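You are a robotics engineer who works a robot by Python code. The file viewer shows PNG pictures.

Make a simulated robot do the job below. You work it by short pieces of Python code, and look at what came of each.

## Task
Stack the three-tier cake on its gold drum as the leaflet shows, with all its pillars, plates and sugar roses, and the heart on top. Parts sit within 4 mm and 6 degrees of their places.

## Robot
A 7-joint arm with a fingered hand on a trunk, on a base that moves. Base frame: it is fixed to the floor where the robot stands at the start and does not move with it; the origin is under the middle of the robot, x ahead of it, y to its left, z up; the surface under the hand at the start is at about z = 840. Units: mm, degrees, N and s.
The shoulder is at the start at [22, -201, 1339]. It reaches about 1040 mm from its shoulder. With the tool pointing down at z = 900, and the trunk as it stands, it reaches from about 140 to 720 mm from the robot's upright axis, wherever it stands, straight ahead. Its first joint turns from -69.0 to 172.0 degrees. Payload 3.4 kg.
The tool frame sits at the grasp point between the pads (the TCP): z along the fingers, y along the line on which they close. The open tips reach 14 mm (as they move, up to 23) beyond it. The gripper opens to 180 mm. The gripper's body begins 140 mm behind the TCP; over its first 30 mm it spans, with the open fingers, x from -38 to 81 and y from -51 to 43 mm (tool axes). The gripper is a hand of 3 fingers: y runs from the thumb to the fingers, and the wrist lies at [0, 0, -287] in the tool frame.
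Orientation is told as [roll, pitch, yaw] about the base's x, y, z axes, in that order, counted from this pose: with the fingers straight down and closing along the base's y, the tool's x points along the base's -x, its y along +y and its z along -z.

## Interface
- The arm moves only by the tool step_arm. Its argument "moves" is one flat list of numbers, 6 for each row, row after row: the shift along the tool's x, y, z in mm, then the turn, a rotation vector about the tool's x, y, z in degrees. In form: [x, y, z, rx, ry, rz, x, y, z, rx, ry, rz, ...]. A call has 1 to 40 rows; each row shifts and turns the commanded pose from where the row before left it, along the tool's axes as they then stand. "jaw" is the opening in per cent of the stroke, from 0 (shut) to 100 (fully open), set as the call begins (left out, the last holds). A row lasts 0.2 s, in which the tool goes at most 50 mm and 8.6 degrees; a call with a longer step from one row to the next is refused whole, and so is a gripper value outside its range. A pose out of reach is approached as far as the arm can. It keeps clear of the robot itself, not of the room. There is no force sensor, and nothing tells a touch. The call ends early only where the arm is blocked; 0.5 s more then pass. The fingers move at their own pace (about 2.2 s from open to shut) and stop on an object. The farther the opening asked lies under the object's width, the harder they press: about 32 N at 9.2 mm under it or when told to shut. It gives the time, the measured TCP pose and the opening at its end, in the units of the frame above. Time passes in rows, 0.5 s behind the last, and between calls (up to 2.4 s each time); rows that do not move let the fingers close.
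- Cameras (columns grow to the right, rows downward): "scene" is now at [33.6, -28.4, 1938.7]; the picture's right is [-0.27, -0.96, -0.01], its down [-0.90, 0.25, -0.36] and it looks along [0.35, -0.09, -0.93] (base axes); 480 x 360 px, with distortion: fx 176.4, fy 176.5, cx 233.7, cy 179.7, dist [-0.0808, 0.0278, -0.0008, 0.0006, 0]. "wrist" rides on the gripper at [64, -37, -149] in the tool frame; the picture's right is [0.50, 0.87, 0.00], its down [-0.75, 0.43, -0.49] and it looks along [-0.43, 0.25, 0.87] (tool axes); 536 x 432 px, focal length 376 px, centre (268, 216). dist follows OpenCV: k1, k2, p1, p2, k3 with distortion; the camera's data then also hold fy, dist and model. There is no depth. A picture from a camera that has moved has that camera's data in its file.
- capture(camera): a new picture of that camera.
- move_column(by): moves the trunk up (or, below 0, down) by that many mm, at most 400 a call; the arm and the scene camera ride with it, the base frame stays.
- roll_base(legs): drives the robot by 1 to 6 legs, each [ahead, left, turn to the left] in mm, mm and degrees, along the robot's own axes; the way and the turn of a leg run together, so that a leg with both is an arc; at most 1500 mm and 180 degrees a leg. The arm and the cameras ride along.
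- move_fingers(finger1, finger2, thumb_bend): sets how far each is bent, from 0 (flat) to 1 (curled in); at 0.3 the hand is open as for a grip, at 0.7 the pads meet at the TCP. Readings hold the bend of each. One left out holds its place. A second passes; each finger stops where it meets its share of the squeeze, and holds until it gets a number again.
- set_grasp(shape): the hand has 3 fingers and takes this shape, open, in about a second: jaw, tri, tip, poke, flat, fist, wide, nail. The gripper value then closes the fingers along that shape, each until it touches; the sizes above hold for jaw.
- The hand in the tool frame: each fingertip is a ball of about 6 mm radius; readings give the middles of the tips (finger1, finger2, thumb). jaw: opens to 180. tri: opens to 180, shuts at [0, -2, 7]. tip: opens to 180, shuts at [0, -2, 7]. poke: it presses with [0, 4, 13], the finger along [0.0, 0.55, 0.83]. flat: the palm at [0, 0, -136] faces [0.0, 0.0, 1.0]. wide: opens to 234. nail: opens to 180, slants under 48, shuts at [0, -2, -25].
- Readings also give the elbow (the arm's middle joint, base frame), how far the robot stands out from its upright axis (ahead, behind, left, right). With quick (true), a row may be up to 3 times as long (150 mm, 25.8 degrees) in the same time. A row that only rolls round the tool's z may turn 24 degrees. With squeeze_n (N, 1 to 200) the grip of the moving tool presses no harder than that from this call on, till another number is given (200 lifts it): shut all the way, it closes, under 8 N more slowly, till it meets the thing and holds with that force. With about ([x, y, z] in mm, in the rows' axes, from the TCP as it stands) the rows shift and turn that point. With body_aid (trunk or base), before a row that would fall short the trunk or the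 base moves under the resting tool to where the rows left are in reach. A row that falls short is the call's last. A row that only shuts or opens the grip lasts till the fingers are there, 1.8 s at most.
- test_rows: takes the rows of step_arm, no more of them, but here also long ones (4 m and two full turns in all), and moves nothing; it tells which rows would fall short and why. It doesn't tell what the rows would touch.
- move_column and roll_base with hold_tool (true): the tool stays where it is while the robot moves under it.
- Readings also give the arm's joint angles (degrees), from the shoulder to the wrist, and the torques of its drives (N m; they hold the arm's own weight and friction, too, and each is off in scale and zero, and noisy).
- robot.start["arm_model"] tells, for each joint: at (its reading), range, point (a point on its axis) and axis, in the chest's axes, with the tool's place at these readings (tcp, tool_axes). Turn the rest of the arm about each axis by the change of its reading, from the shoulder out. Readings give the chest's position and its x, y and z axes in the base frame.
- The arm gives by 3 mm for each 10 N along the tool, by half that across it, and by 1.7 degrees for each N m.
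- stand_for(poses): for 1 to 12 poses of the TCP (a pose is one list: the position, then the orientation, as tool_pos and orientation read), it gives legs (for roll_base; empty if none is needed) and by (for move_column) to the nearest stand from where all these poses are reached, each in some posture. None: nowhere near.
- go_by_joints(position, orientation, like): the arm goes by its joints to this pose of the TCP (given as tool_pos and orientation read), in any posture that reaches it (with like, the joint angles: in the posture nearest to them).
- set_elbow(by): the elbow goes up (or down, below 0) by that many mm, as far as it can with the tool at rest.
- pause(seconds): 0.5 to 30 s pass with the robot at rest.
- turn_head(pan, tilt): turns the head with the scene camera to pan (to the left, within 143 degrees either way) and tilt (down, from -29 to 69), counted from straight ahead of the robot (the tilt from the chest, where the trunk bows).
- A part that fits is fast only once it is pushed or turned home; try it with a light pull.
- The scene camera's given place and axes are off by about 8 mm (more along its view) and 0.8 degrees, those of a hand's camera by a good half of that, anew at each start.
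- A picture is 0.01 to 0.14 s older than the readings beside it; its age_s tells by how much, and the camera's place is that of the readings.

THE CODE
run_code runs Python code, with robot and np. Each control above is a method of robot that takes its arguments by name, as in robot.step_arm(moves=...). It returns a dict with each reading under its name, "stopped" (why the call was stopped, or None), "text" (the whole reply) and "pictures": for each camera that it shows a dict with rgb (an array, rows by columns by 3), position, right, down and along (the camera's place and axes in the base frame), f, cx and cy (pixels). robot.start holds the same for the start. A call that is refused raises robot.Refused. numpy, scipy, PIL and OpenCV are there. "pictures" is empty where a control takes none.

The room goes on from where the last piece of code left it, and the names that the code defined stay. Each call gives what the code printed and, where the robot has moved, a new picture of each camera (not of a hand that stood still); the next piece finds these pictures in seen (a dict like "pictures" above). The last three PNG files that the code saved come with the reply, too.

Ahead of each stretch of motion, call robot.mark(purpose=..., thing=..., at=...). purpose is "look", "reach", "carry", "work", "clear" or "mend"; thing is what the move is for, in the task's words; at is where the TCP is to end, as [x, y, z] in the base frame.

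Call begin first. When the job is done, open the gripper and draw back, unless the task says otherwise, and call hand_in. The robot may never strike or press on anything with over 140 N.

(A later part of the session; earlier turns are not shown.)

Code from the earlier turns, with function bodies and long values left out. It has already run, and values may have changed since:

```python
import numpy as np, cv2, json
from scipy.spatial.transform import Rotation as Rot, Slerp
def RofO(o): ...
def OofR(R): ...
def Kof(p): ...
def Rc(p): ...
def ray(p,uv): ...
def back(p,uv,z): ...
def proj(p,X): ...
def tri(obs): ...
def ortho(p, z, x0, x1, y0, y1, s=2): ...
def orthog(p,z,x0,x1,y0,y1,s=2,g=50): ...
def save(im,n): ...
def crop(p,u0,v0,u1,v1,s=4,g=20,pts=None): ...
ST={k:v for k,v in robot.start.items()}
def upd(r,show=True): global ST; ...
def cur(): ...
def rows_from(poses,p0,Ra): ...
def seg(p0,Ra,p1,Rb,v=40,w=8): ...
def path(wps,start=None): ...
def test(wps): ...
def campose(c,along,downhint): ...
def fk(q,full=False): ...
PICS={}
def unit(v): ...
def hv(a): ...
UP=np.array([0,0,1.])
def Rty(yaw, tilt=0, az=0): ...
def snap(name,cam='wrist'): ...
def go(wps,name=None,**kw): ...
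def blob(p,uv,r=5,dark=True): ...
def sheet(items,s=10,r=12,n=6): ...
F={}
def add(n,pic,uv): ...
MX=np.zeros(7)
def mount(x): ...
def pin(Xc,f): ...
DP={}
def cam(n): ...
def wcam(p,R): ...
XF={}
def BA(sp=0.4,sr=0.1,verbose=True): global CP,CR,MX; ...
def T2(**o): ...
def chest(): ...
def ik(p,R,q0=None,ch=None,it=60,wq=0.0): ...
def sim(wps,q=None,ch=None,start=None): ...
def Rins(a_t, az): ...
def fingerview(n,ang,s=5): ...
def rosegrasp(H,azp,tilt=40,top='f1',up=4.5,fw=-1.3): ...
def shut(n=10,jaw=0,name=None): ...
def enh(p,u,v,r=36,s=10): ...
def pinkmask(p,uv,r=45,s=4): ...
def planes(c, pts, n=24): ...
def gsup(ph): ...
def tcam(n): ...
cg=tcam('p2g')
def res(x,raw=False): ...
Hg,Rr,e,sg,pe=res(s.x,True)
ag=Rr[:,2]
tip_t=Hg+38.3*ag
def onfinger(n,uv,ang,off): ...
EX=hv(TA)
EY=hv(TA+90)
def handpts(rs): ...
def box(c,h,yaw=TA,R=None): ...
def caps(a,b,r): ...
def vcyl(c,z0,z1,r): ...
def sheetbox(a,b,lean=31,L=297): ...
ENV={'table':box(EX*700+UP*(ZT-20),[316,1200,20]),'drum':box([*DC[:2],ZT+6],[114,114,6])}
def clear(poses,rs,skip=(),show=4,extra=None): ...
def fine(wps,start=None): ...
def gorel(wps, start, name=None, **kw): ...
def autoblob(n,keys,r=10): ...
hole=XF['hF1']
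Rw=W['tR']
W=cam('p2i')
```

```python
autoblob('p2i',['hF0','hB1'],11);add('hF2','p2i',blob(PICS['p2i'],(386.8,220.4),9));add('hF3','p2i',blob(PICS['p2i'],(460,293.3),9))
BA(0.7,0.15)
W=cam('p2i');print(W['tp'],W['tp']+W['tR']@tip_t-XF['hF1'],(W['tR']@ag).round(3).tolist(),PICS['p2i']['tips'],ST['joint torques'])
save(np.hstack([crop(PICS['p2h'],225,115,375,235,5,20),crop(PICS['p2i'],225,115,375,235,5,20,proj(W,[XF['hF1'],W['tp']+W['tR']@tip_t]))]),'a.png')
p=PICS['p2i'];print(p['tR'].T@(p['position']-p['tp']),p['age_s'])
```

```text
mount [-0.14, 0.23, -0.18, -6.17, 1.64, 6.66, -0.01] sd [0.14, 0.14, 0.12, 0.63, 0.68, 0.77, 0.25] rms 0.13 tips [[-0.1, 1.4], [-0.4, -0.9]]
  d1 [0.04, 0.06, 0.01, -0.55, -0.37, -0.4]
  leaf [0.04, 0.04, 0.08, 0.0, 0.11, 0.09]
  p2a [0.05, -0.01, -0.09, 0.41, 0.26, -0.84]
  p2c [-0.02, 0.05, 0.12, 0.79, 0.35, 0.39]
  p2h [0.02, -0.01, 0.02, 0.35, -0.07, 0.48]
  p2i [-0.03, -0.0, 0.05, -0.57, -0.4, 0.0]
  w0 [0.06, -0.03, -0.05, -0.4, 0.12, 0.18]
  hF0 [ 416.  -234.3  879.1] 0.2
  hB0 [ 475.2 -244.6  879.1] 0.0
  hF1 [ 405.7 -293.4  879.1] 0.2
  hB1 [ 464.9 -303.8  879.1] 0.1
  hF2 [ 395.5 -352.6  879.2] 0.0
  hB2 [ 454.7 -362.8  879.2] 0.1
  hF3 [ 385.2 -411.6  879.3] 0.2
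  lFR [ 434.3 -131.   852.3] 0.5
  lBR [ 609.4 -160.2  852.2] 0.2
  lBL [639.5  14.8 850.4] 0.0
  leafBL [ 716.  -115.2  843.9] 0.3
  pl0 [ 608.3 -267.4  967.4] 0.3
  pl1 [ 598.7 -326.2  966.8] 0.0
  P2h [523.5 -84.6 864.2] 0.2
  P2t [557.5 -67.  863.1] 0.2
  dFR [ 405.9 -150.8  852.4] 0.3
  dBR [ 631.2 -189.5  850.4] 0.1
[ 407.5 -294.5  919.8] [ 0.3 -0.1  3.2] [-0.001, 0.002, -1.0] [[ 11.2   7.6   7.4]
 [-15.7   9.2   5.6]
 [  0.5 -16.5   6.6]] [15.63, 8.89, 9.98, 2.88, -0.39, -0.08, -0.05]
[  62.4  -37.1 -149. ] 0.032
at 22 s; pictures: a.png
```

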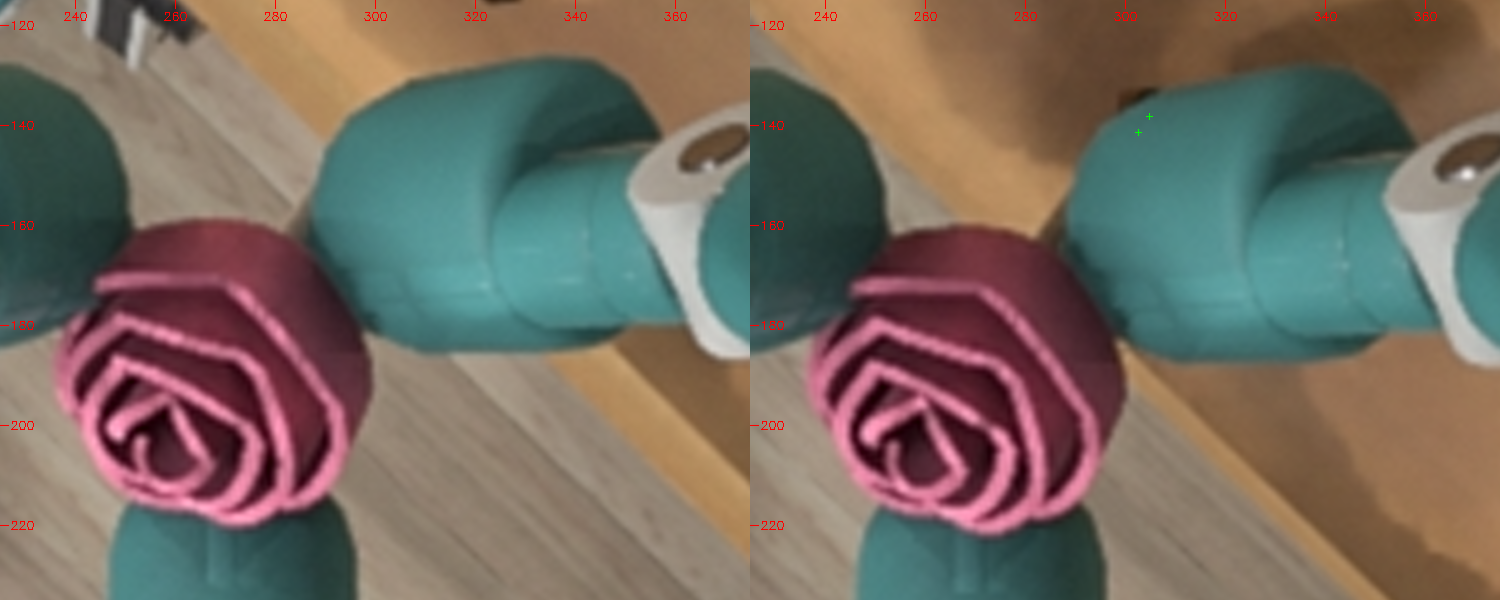

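```python
W=cam('p2i');Rw=W['tR']
gorel([(W['tp']+[0,0,-7],Rw,3,5)],'p2i','p2j');print(ST['fingertips'],ST['joint torques'])
W=cam('p2j')
save(np.hstack([crop(PICS['p2i'],225,115,375,235,5,20),crop(PICS['p2j'],225,115,375,235,5,20,proj(W,[XF['hF1'],W['tp']+W['tR']@tip_t]))]),'a.png')
```

```text
t 23.7 pos [407.0, -293.4, 913.0] ori [-16.8, -26.8, -175.9] open 9.5 stop None 
  q [51.4, 59.3, -60.9, 103.2, 99.6, -100.0, 131.5] bend [0.69, 0.68, 0.67]
  err [-0.5  1.1  0.2] [-0.1 -0.1  0.1]
[[6.8, 4.8, 6.6], [-10.1, 5.0, 7.6], [0.3, -12.6, 6.7]] [15.96, 9.16, 10.57, 2.89, -0.4, -0.12, -0.09]
at 24 s; pictures: scene, wrist, a.png
```

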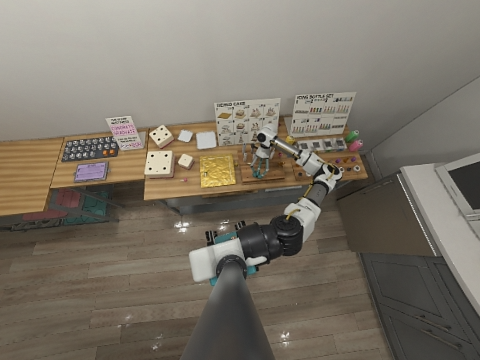

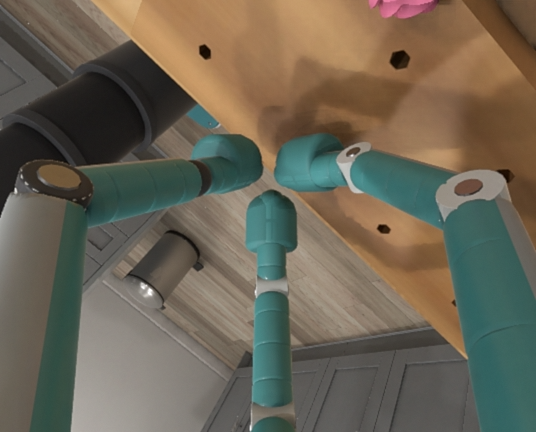

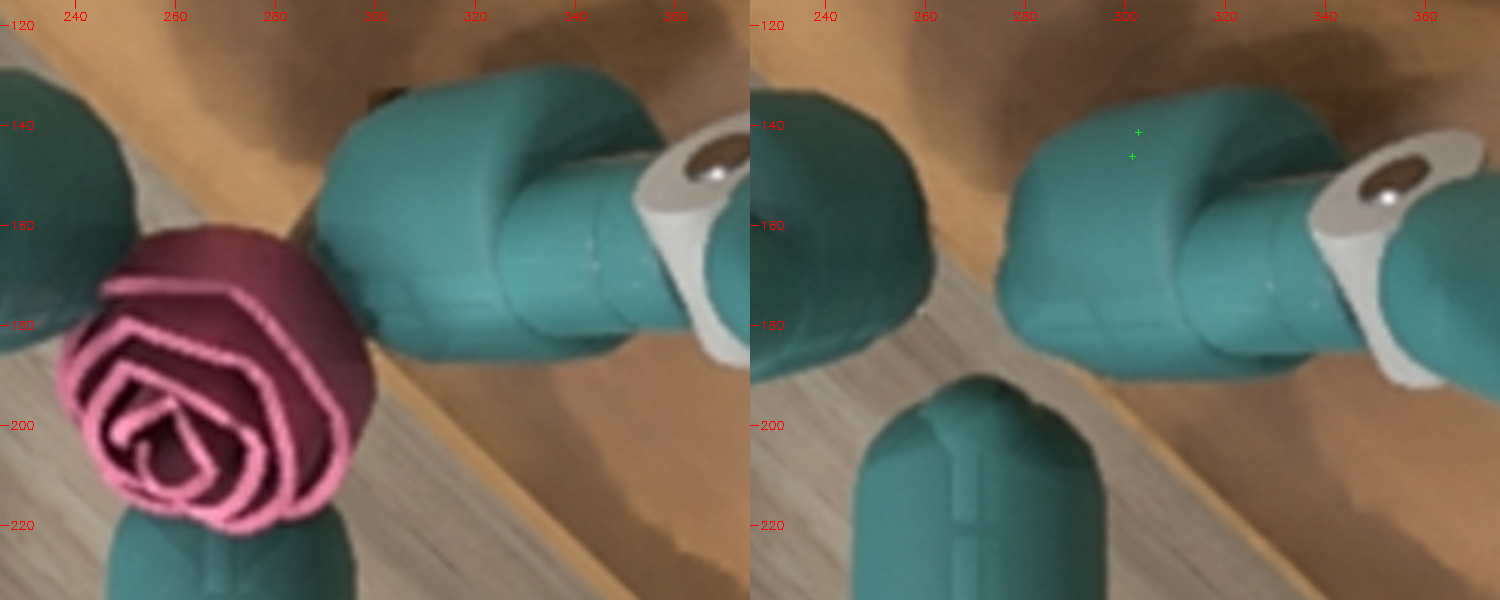

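```python
upd(robot.pause(seconds=2));snap('p2k');s=snap('s4','scene')
save(crop(s,190,130,310,210,11,10),'a.png')
save(np.hstack([crop(PICS['p2j'],330,0,470,80,5,20),crop(PICS['p2k'],330,0,470,80,5,20)]),'b.png')
```

```text
t 26.5 pos [407.2, -293.3, 912.8] ori [-16.8, -26.8, -175.9] open 0.0 stop None 
  q [51.4, 59.2, -60.9, 103.2, 99.6, -100.0, 131.5] bend [0.7, 0.7, 0.7]
at 26 s; pictures: scene, wrist, a.png, b.png
```

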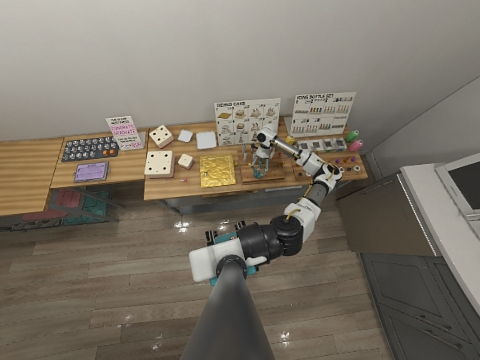

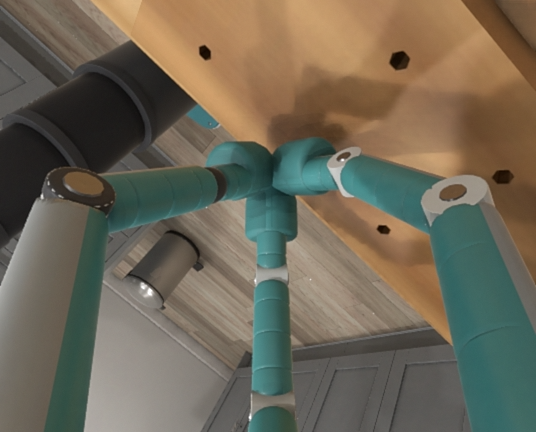

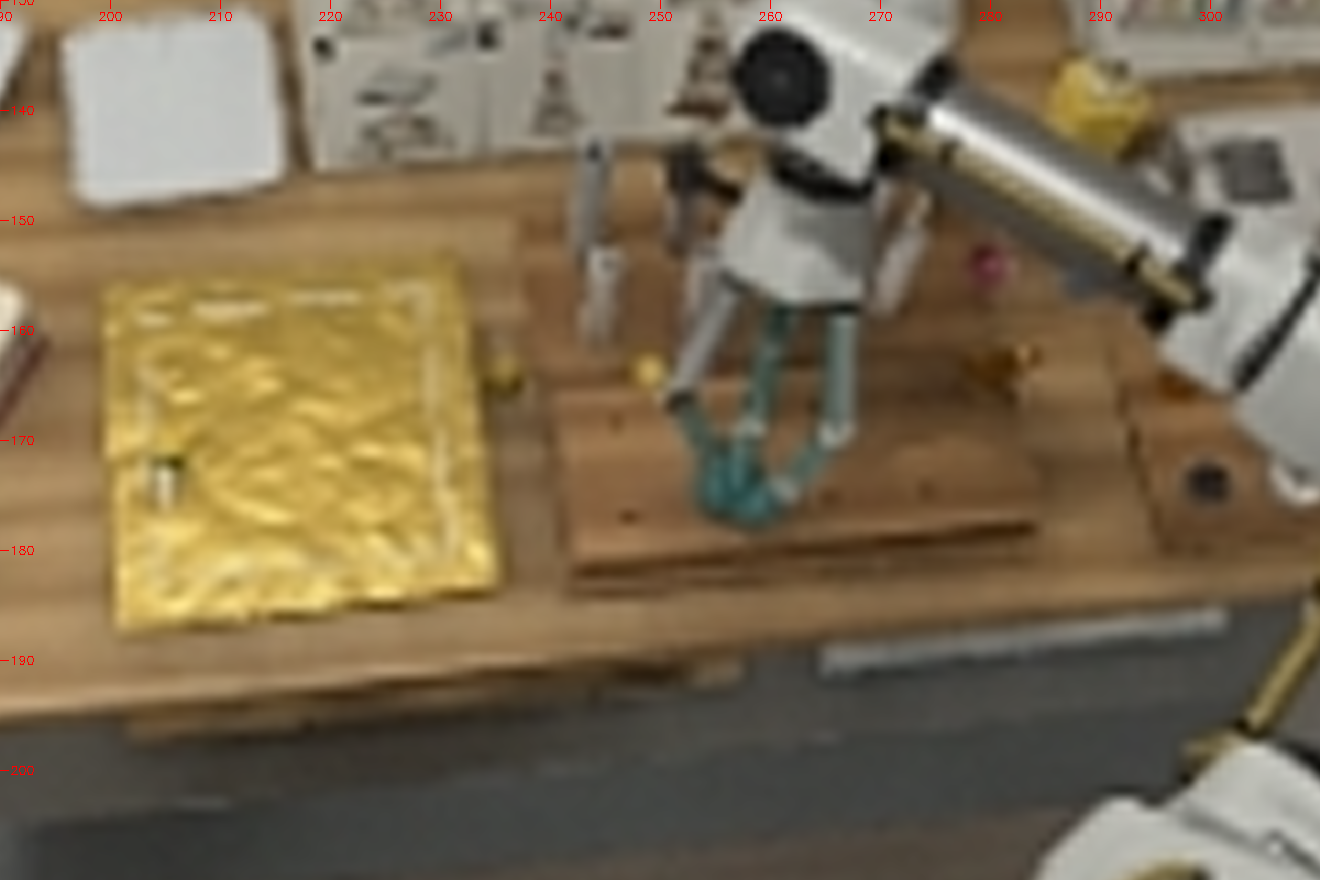

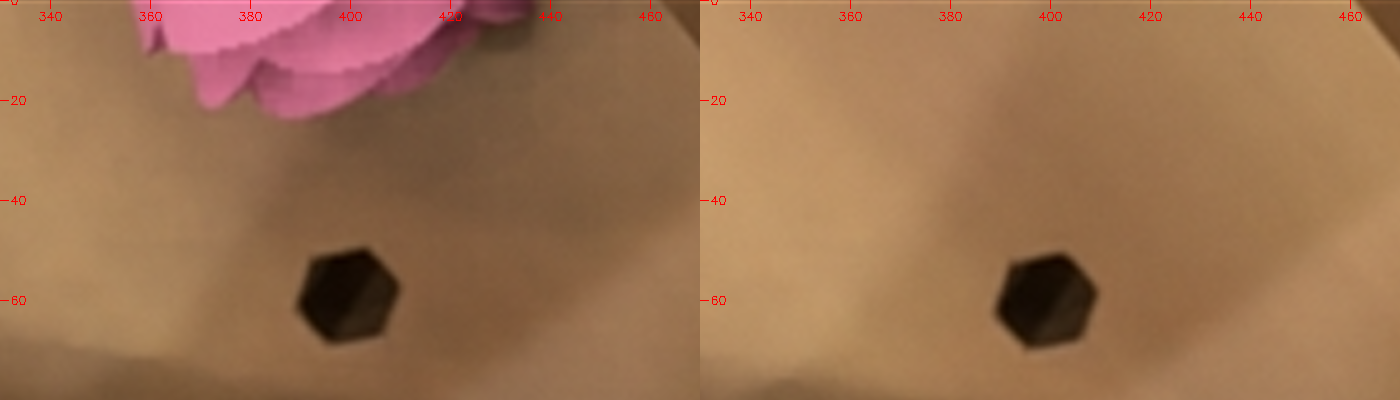

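```python
R=Rty(-150,0,0);p=np.array([560,-330,1075.])
wps=[(np.array(ST['tool_pos'])+[0,0,70],cur()[1],35,8),(p,R,35,8)]
clear(fine(wps),96,skip=('block','rackbase','table'));clear(fine(wps)[:20],50);sim(wps)
print(proj(wcam(p,R),[[510,-300,855],[535,-505,855],[600,-495,855],[532,-195,852],[400,-300,880],[640,-300,840]]))
robot.mark(purpose='mend',thing='pink sugar rose that slipped',at=p.tolist())
go(wps,'r1',jaw=100)
s=snap('s5','scene');save(crop(s,190,110,330,210,10,10),'a.png');save(crop(PICS['r1'],0,0,536,432,3,20),'b.png')
```

```text
clear [(14.3, 'S1', 'f1ball', 14), (20.4, 'S2', 'f1prox', 0), (28.7, 'L1', 'f1ball', 19), (47.5, 'L2', 'f1pad', 18)] of 32
  clear [(2.9, 'block', 'f1ball', 0), (31.2, 'S2', 'f1prox', 0), (34.9, 'S1', 'f1prox', 0), (38.9, 'rackbase', 'f1ball', 0)] of 20
  sim [ 407.2 -293.3  982.8] [  57.   62.  -59.  106.  106. -105.  135.] err 0.0 elbow [ 205.1 -527.3 1239.3]
  sim [ 560. -330. 1075.] [  69.   56.  -58.  106.   82. -106.  106.] err 0.0 elbow [ 250.2 -506.  1267.6]
[[206.   84.6]
 [325.8 235.4]
 [375.9 203.6]
 [154.8 -49.2]
 [105.4 150.3]
 [331.3   4.6]]
t 28.9 pos [560.6, -333.0, 1076.3] ori [-0.4, -0.1, -150.4] open 179.6 stop None 
  q [71.7, 56.9, -61.6, 106.6, 83.7, -104.9, 106.8] bend [0.3, 0.3, 0.3]
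  err [ 0.6 -3.   1.3] [ 0.3  0.3 -0.4]
at 29 s; pictures: scene, wrist, a.png, b.png
```

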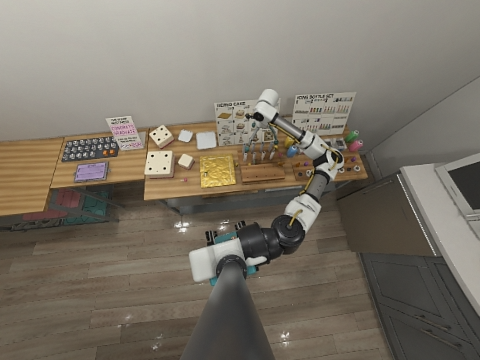

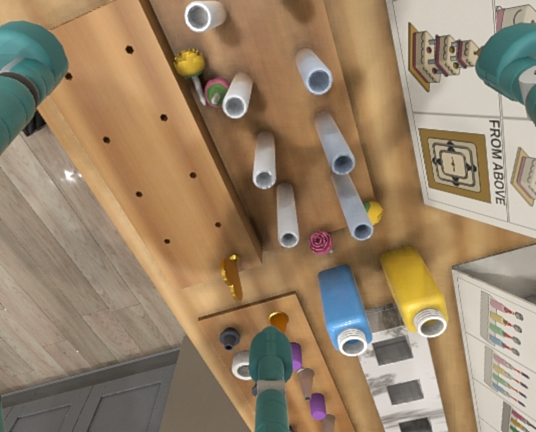

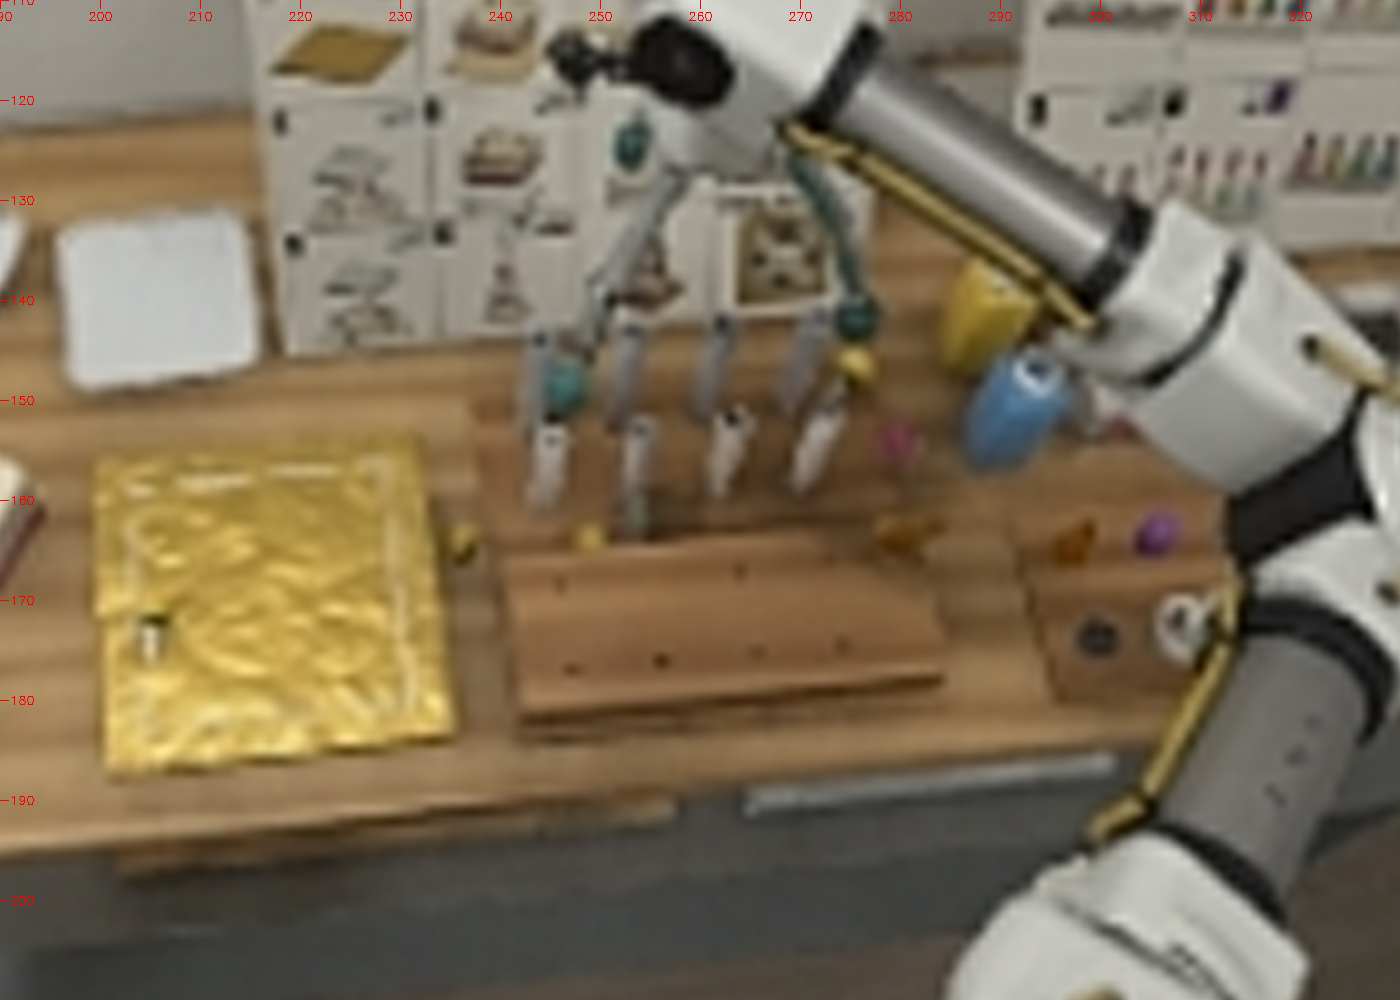

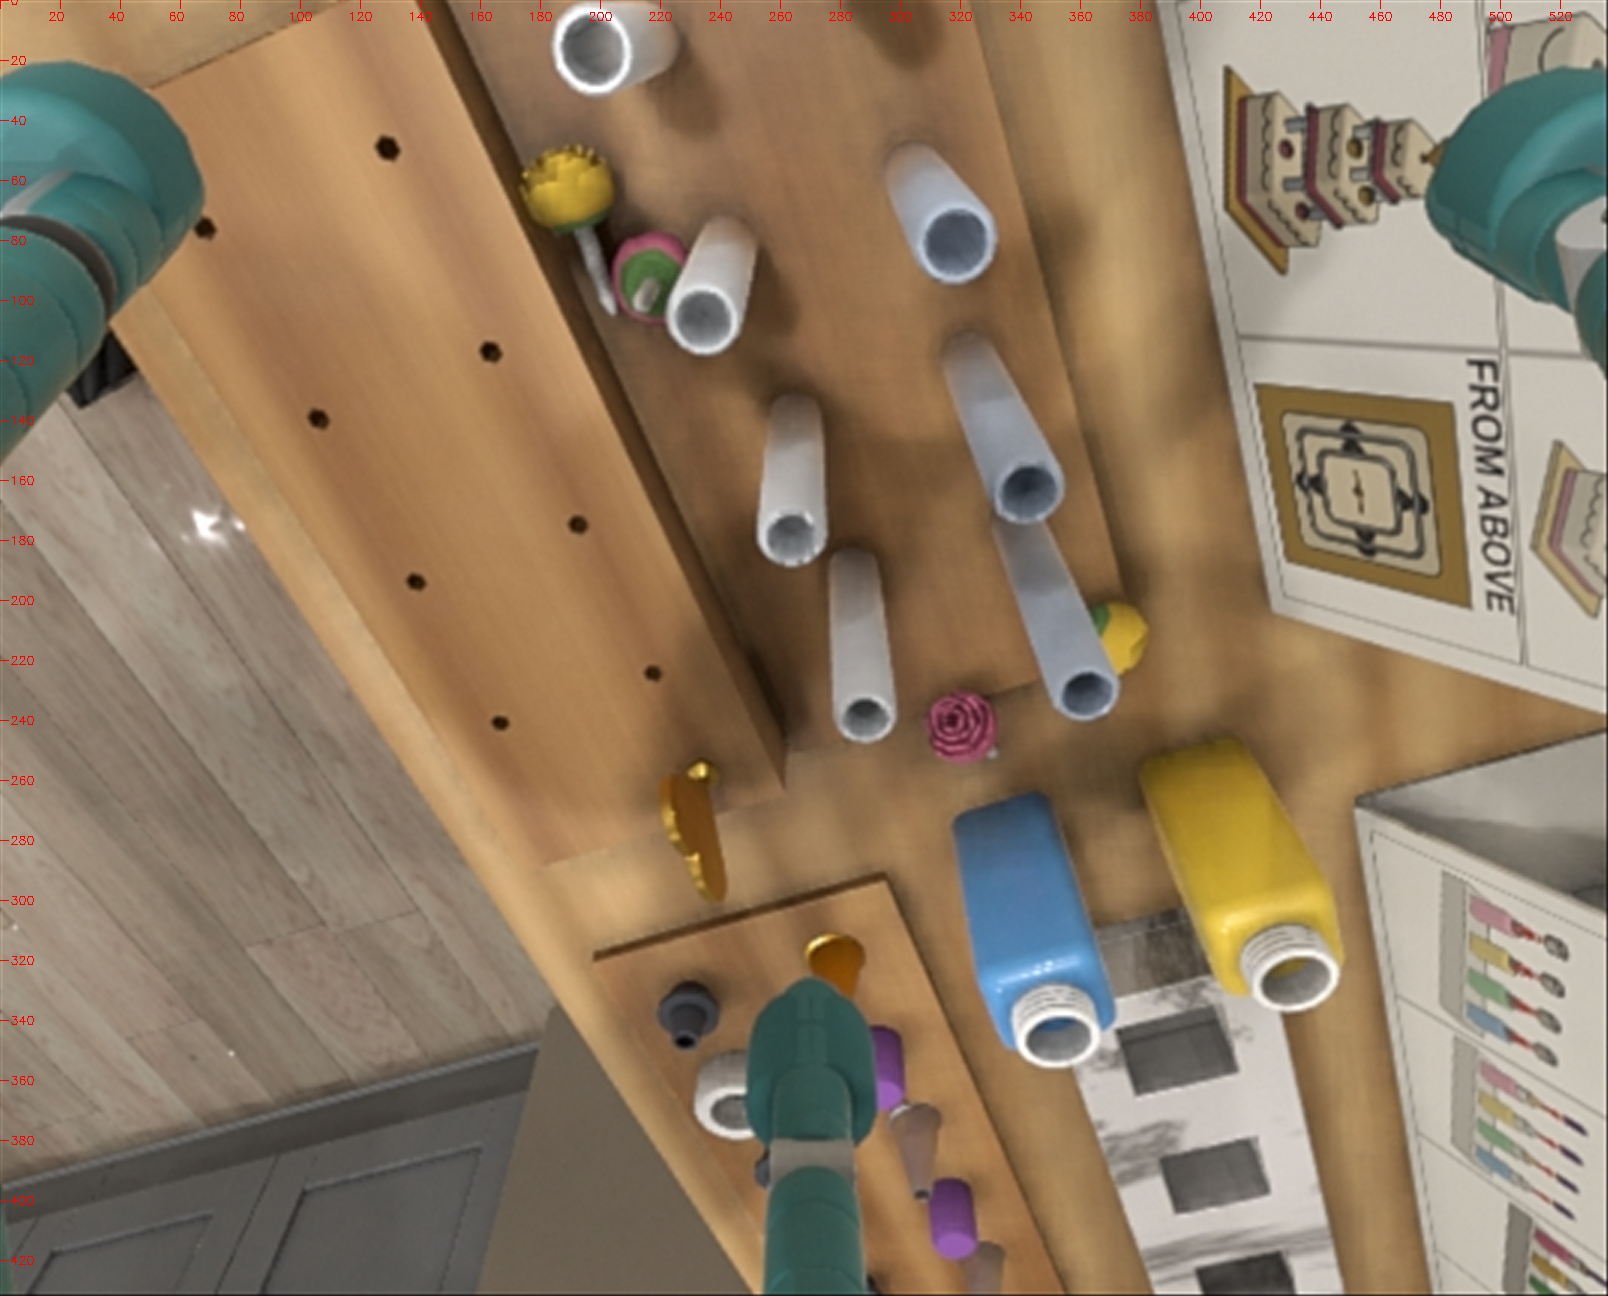

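```python
autoblob('r1',['hF1','hF2','hF3','hB0','hB1','hB2'],6);add('hB3','r1',blob(PICS['r1'],(217.7,224.3),5))
for k in('P2h','P2t'): pass
save(crop(PICS['r1'],150,0,350,130,8,10),'a.png')
save(crop(PICS['r1'],210,140,400,310,7,10),'b.png')
save(np.vstack([crop(PICS['w0'],195,205,405,300,7,10),crop(PICS['w0'],195,290,405,375,7,10)]),'c.png')
```

```text
at 29 s; pictures: a.png, b.png, c.png
```

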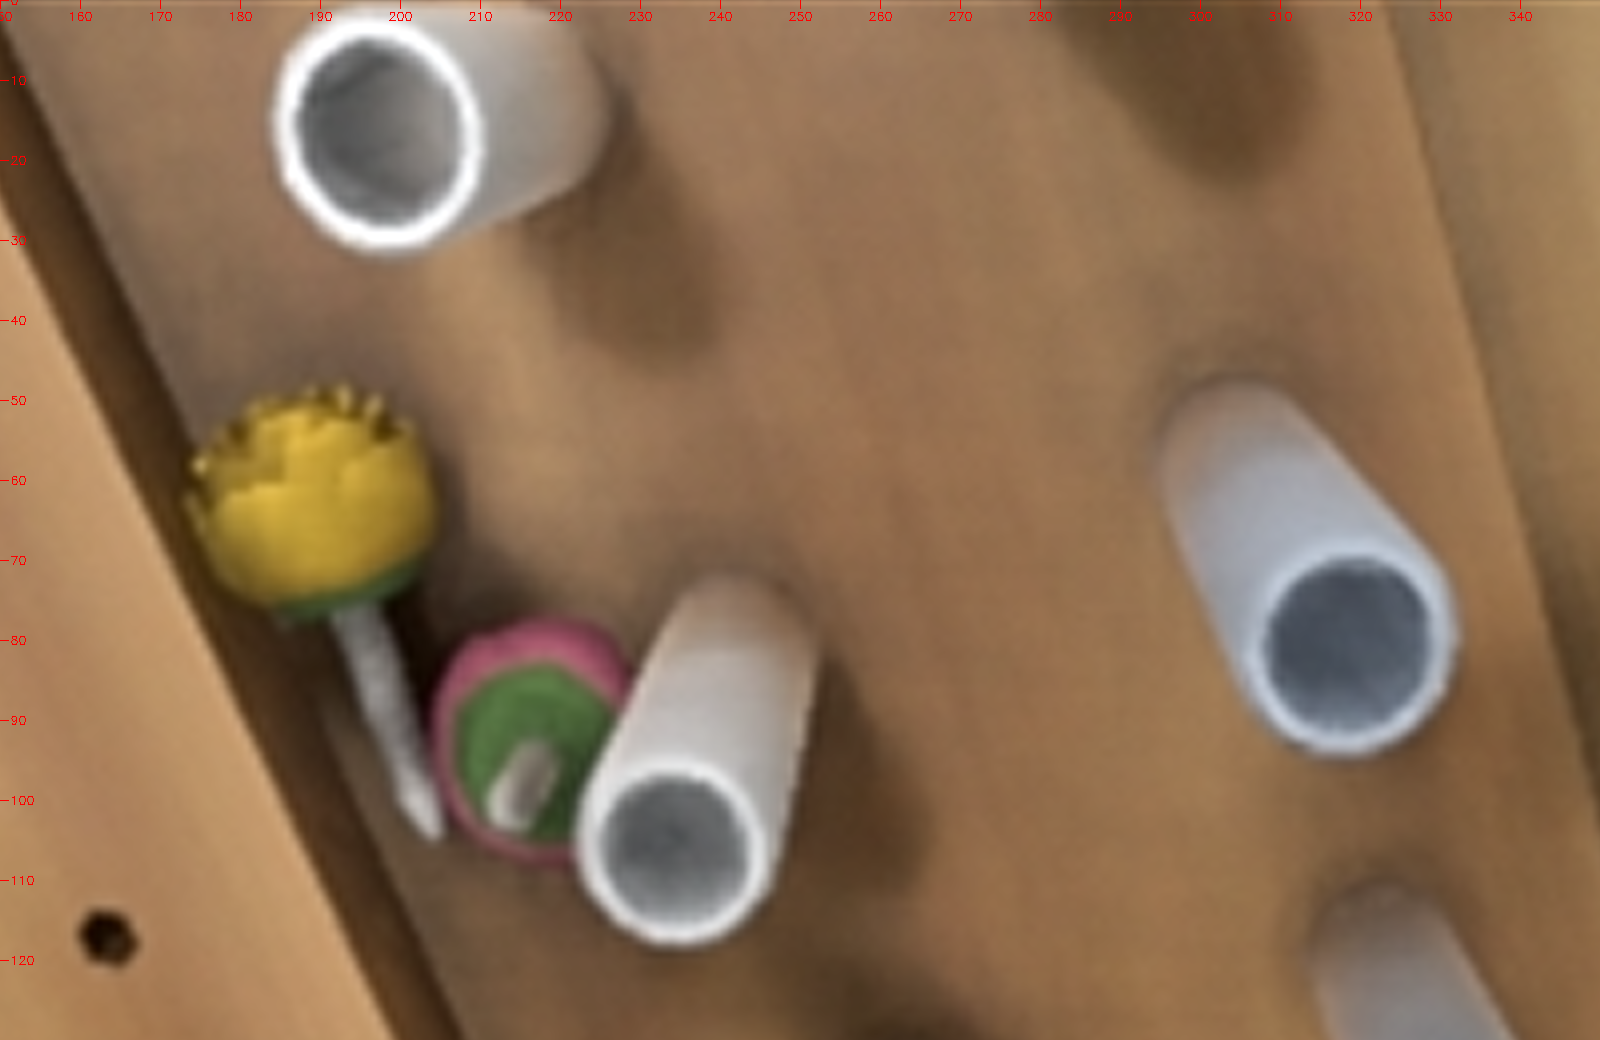

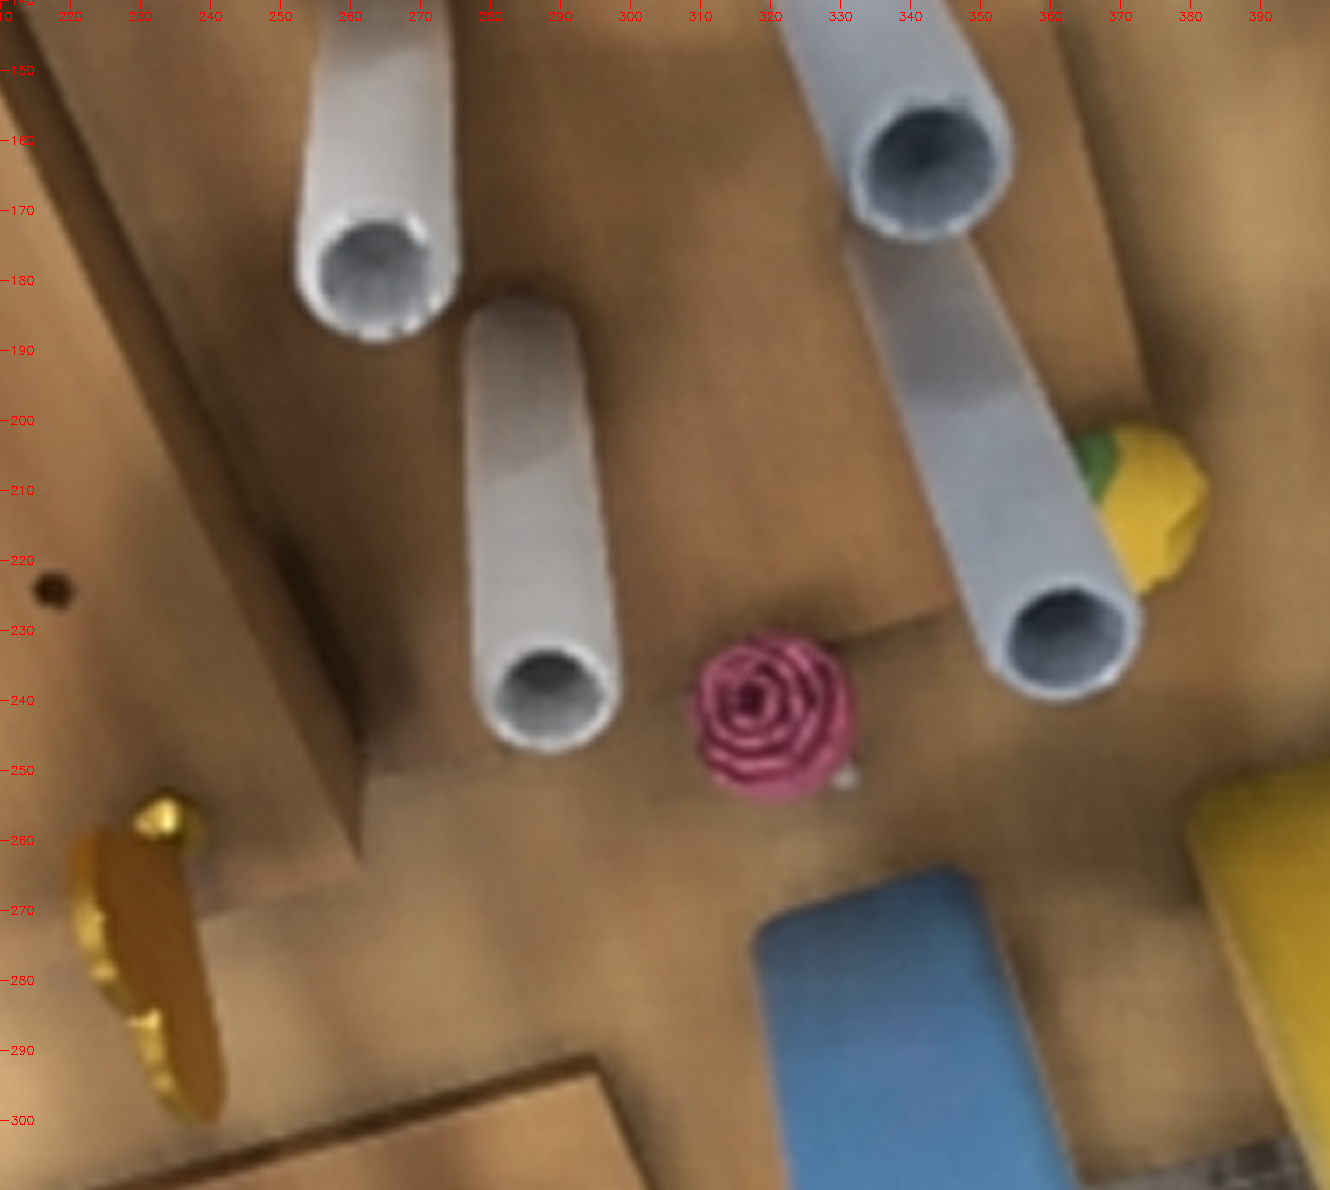

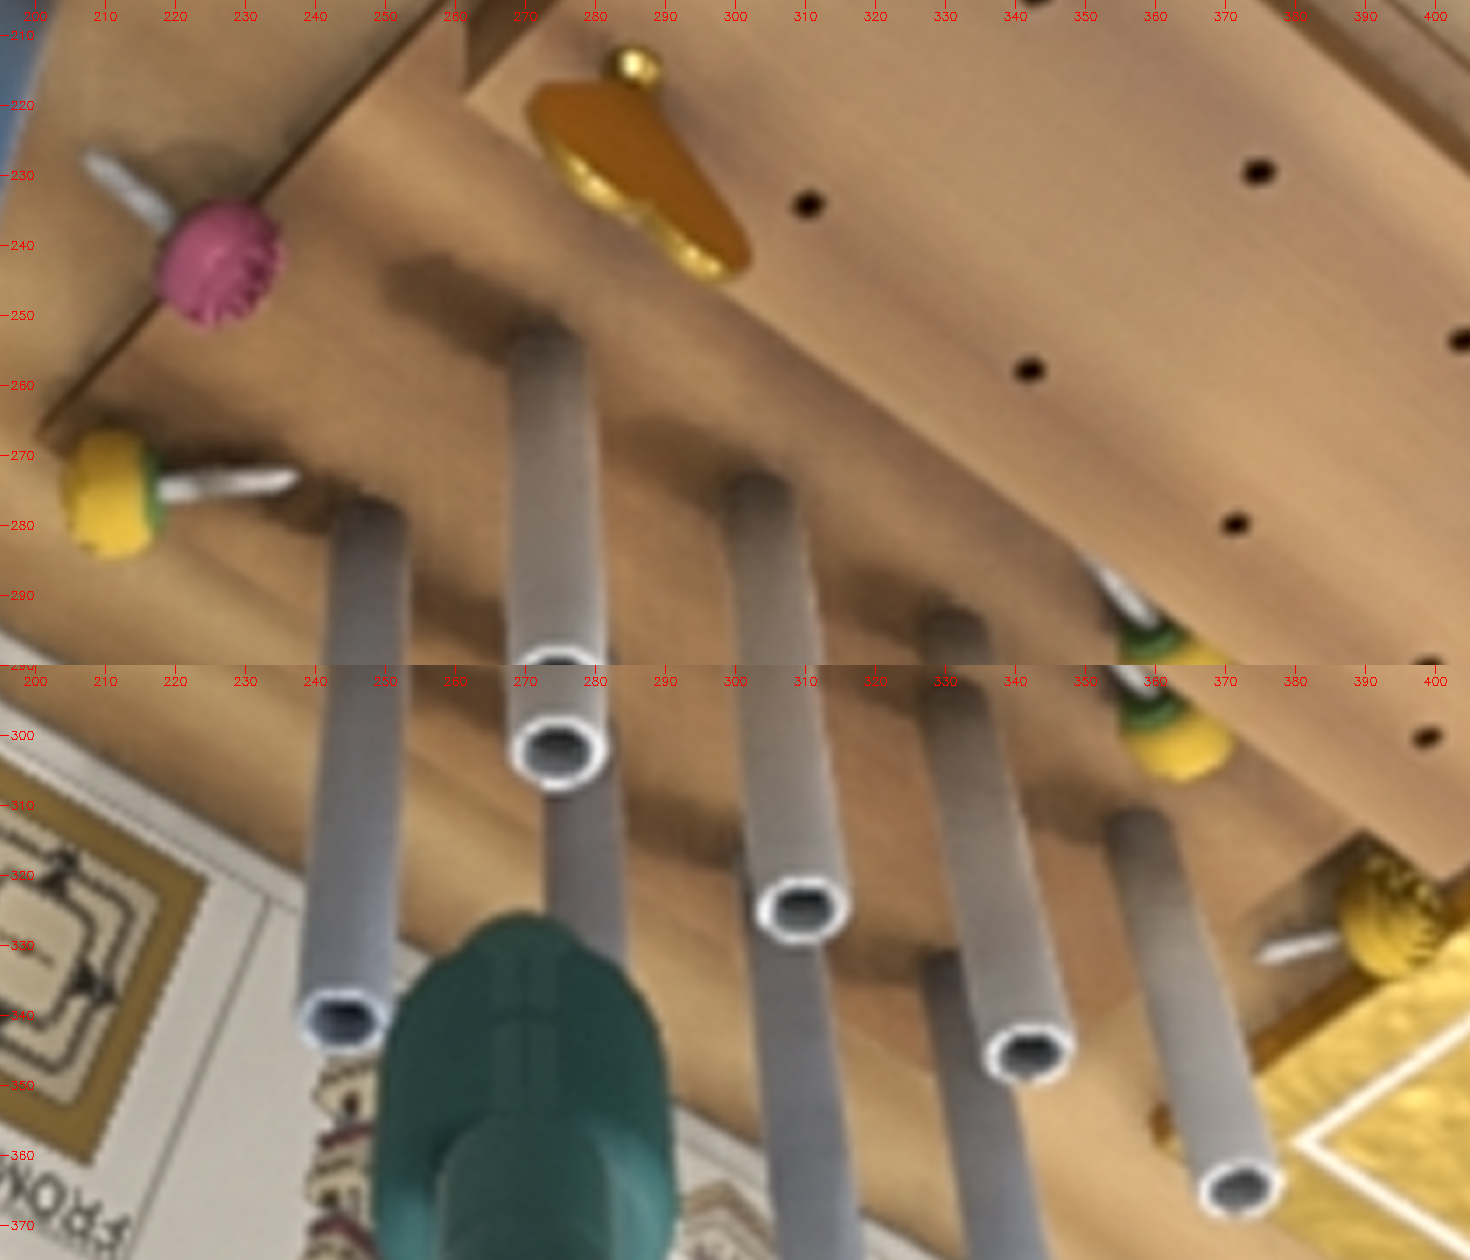

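```python
def adds(n,**o):
    for k,uv in o.items(): add(n,k,uv)
adds('S0',r1=(197.3,16.2),w0=(372.1,364.7));adds('S1',r1=(234.4,106.2),w0=(342,345.4));adds('S2',r1=(263.8,179),w0=(309.6,324.8));adds('S3',r1=(288.5,239),w0=(274.7,302.2))
adds('pl1',r1=(318.4,80.8));adds('pl2',r1=(342.9,164),leaf=(138,26));adds('pl3',r1=(362.1,230.8),w0=(244.2,340.6))
adds('P3h',r1=(320.6,242.2),w0=(226.1,242.5));adds('P3t',r1=(331.3,251.6),w0=(207.2,227))
adds('Y4h',r1=(371,212.7),w0=(210.8,275.5));adds('Y3h',r1=(188.8,62.8),d1=(222.3,361.8));adds('Y3t',r1=(204.5,104.8),d1=(208.3,387.3))
adds('Y2h',d1=(249.3,290.2),w0=(393.7,325.7),p2a=(302,295.7));adds('Y2t',d1=(277.8,288.6),w0=(374.7,331.8),p2a=(329.8,284.5),p2c=(332.5,348.8))
adds('hball',r1=(234,257.3),w0=(285.6,214.6));adds('hnotch',r1=(229,284.5),w0=(285.5,235.3))
adds('blueT',r1=(351.8,344.6),w0=(167,248.7));adds('yelT',r1=(431,325.3),w0=(131.7,289.3))
adds('blkBR',r1=(261.6,263),w0=(261.8,218.6));adds('leafBR',r1=(424.5,203.5));adds('leaf2BL',r1=(452,267.3),w0=(115.5,258))
BA(0.7,0.15,False)
RT=np.c_[EX,EY,UP]
def tb(X): return np.array(X)@RT
def wd(*X): return RT@np.array(X,float).ravel()
for n in XF:
    e=max(np.abs(proj(cam(p),XF[n])-uv).max() for p,uv in F[n].items());print(n,XF[n],tb(XF[n]),round(e,1))
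c=cam('r1')
print('P2',tb(back(c,(217.8,92.7),843.5+11.5)),tb(back(c,(213.8,101),843.5+49)))
print('block back edge',tb(back(c,[(150,25),(199.3,130),(245,228)],879.2)),tb(back(c,[(163,30),(208,128)],843.5)))
print('S feet',tb(back(c,[(242.3,82),(284.5,189.5),(304.8,58)],843.5)))
print('Y4t',tb(back(cam('w0'),(237.3,273.2),854)), 'base corner',tb(back(cam('w0'),(200.5,267.5),843.5)))
print('blue foot',tb(back(c,[(317,273),(347,263.5),(380,254),(411,246)],839.5)))
```

```text
mount [-0.11, 0.28, -0.27, -6.24, 1.32, 6.27, 0.11] sd [0.12, 0.11, 0.11, 0.6, 0.53, 0.73, 0.23] rms 0.28 tips [[-0.1, 1.4], [-0.1, -0.9]]
hF0 [ 416.1 -234.1  879.2] [ 449.6 -160.7  879.2] 0.2
hB0 [ 475.3 -244.3  879.2] [ 509.6 -160.8  879.2] 0.1
hF1 [ 405.9 -293.2  879.1] [ 449.5 -220.7  879.1] 0.2
hB1 [ 465.1 -303.5  879.1] [ 509.6 -220.8  879.1] 0.2
lFR [ 434.3 -131.1  852.4] [450.2 -56.  852.4] 0.6
lBR [ 609.5 -159.9  852.2] [627.8 -55.  852.2] 0.3
lBL [639.4  14.9 850.3] [627.8 122.4 850.3] 0.0
leafBL [ 716.  -115.1  843.6] [725.2   7.2 843.6] 0.3
pl0 [ 608.6 -267.7  967.1] [ 645.  -161.3  967.1] 0.2
pl1 [ 598.5 -326.7  967.4] [ 645.  -221.1  967.4] 0.2
P2h [523.4 -84.5 864.2] [530.2   4.9 864.2] 0.2
P2t [557.4 -66.9 863.1] [560.7  28.  863.1] 0.3
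dFR [ 405.9 -151.   852.2] [425.5 -80.5 852.2] 0.2
dBR [ 631.2 -189.3  850.3] [654.1 -80.3 850.3] 0.1
hB2 [ 455.  -362.6  879. ] [ 509.6 -280.7  879. ] 0.1
hF2 [ 395.7 -352.4  879.1] [ 449.4 -280.7  879.1] 0.0
hF3 [ 385.5 -411.5  879. ] [ 449.3 -340.7  879. ] 0.2
hB3 [ 444.9 -421.7  878.8] [ 509.6 -340.7  878.8] 0.1
leafBR [ 645.7 -529.6  843.7] [ 725.7 -413.2  843.7] 0.1
S0 [ 549.4 -256.9  946.8] [ 584.8 -160.7  946.8] 0.1
S1 [ 539.4 -316.5  946.8] [ 585.  -221.1  946.8] 0.2
S2 [ 529.2 -375.5  947.1] [ 584.9 -281.   947.1] 0.1
S3 [ 519.2 -434.6  946.7] [ 585.  -340.9  946.7] 0.1
pl2 [ 588.6 -385.1  968.1] [ 645.1 -280.4  968.1] 0.6
pl3 [ 578.4 -444.7  966.7] [ 645.  -340.9  966.7] 0.2
P3h [ 525.3 -508.3  859.6] [ 603.4 -412.5  859.6] 0.3
P3t [ 527.1 -539.6  840.7] [ 610.4 -443.1  840.7] 0.5
Y4h [ 589.6 -501.1  859.2] [ 665.6 -394.6  859.2] 0.1
Y3h [ 508.9 -277.5  863.6] [ 548.4 -187.8  863.6] 0.9
Y3t [ 497.5 -315.6  859.2] [ 543.6 -227.2  859.2] 1.5
Y2h [ 536.7 -193.9  853.3] [ 561.7 -100.7  853.3] 0.2
Y2t [ 571.7 -201.8  841.6] [ 597.6 -102.6  841.6] 0.9
hball [ 436.6 -466.2  878.3] [ 508.9 -386.   878.3] 0.2
hnotch [ 437.3 -465.5  926.1] [ 509.5 -385.1  926.1] 1.8
blueT [ 513.5 -582.4  944.6] [ 604.3 -487.5  944.6] 0.1
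yelT [ 592.8 -596.5  944. ] [ 684.8 -488.1  944. ] 0.5
blkBR [ 458.4 -489.3  876.3] [ 534.2 -405.1  876.3] 0.2
leaf2BL [ 646.8 -635.4  840.4] [ 744.6 -517.3  840.4] 0.0
P2 [ 559.7 -221.5  855. ] [ 561.1 -221.3  892.5]
block back edge [[ 534.8 -150.8  879.2]
 [ 535.  -242.6  879.2]
 [ 535.  -354.6  879.2]] [[ 533.6 -156.4  843.5]
 [ 534.  -251.4  843.5]]
S feet [[ 583.4 -222.2  843.5]
 [ 584.2 -343.   843.5]
 [ 645.7 -222.5  843.5]]
Y4t [ 640.5 -364.9  854. ] base corner [ 674.8 -409.9  843.5]
blue foot [[ 584.2 -469.1  839.5]
 [ 623.5 -467.6  839.5]
 [ 664.9 -467.4  839.5]
 [ 702.5 -468.6  839.5]]
at 29 s; pictures: none, as the robot has not moved
```

```python
ZB=846.6;ZT=840
ENV['table']=box(wd(700,0,ZT-20),[314,1200,20]);ENV['drum']=box(wd(539.3,33.2,ZT+5.7),[114,114,5.7])
ENV['block']=box(wd(480,-270,862),[55,135,17]);ENV['rackbase']=box(wd(545,-267,ZT+3.3),[130,143,3.3])
for i in range(4): ENV['L%d'%i]=vcyl(wd(645,-161-60*i,0),ZT,967,8);ENV['S%d'%i]=vcyl(wd(585,-161-60*i,0),ZT,947,8)
ENV['heart']=box(wd(509,-386,906),[3,27,28]);ENV['blue']=box(wd(604.3,-487.7,892.5),[20,20,52.5]);ENV['yellow']=box(wd(684.5,-488,892.5),[20,20,52.5])
ENV['leaf']=sheetbox(wd(725.4,7.2,843),wd(725.6,-413.2,843));ENV['leaf2']=sheetbox(wd(744.6,-517.3,843),wd(744.6,-937,843))
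ENV['tier1']=box(wd(602,415,880),[90,90,42]);ENV['tier3']=vcyl(wd(612,235,0),ZT,905,55)
FA=dict(f1=150,f2=30,th=-90)
def Cgrasp(H,azp,tilt=15,face='f1',up=1,fw=1.5,side=0,lat=0):
    R=Rty(azp+180-FA[face],tilt,azp);R=Rot.from_rotvec(hv(azp)*np.radians(lat)).as_matrix()@R
    return np.array(H)+up*UP+fw*hv(azp)+side*hv(azp+90)-7.3*R[:,2],R
adds('Y1h',d1=(272,80.3),w0=(486.8,375.7));adds('Y1t',d1=(228.5,64.7),w0=(506.5,364));BA(0.7,0.15,False)
H=XF['Y1h'];a=XF['Y1t']-H;azp=np.degrees(np.arctan2(a[1],a[0]));print(H,a,azp)
pg,Rg=Cgrasp(H,azp)
wps=[(pg-110*Rg[:,2]+[0,-40,30],Rg,40,8),(pg-55*Rg[:,2],Rg,25,8)]
clear(fine(wps+[(pg,Rg)]),26);clear(fine(wps[:1]),96);sim(wps+[(pg,Rg)])
```

```text
mount [-0.09, 0.28, -0.28, -6.26, 1.35, 6.18, 0.14] sd [0.12, 0.11, 0.11, 0.6, 0.53, 0.73, 0.23] rms 0.28 tips [[-0.1, 1.4], [-0.1, -0.9]]
[541.2  17.1 864.1] [-36.9   9.3  -1.9] 165.9083143704548
  clear [(0.9, 'drum', 'f1ball', 57), (12.3, 'table', 'f1ball', 57), (59.5, 'tier3', 'thmid', 57), (76.7, 'L0', 'f1ball', 11)] of 58
  clear [(79.7, 'L0', 'f1ball', 12), (92.7, 'S0', 'f2ball', 21), (98.7, 'S1', 'f2ball', 14), (100.5, 'L1', 'f1ball', 4)] of 39
  sim [ 569.2  -29.9 1008.4] [  72.   20.  -69.   85.   86. -106.  138.] err 0.0 elbow [ 381.6 -304.9 1235.7]
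  sim [555.4  13.6 925.2] [  66.   15.  -71.   82.   79. -101.  137.] err 0.0 elbow [ 373.2 -271.  1188.9]
  sim [541.6  17.  872.1] [ 61.  15. -73.  81.  75. -97. 136.] err 0.0 elbow [ 360.6 -268.7 1161.6]
at 29 s; pictures: none, as the robot has not moved
```

```python
robot.mark(purpose='reach',thing='yellow sugar rose on the drum',at=pg.round().tolist())
go(wps,'y1a',jaw=23,squeeze_n=200)
W=cam('y1a');save(crop(W,0,0,536,432,3,20,proj(W,[XF[k] for k in('Y1h','Y1t','lBL','lFR','lBR','Y2h')])),'a.png')
```

```text
t 31.8 pos [555.1, 13.5, 923.3] ori [-7.3, -12.9, -163.2] open 40.6 stop None 
  q [71.0, 16.1, -79.7, 82.0, 85.1, -95.2, 138.8] bend [0.61, 0.61, 0.61]
  err [-0.3 -0.1 -1.9] [-0.3 -0.1  0.1]
at 32 s; pictures: scene, wrist, a.png
```

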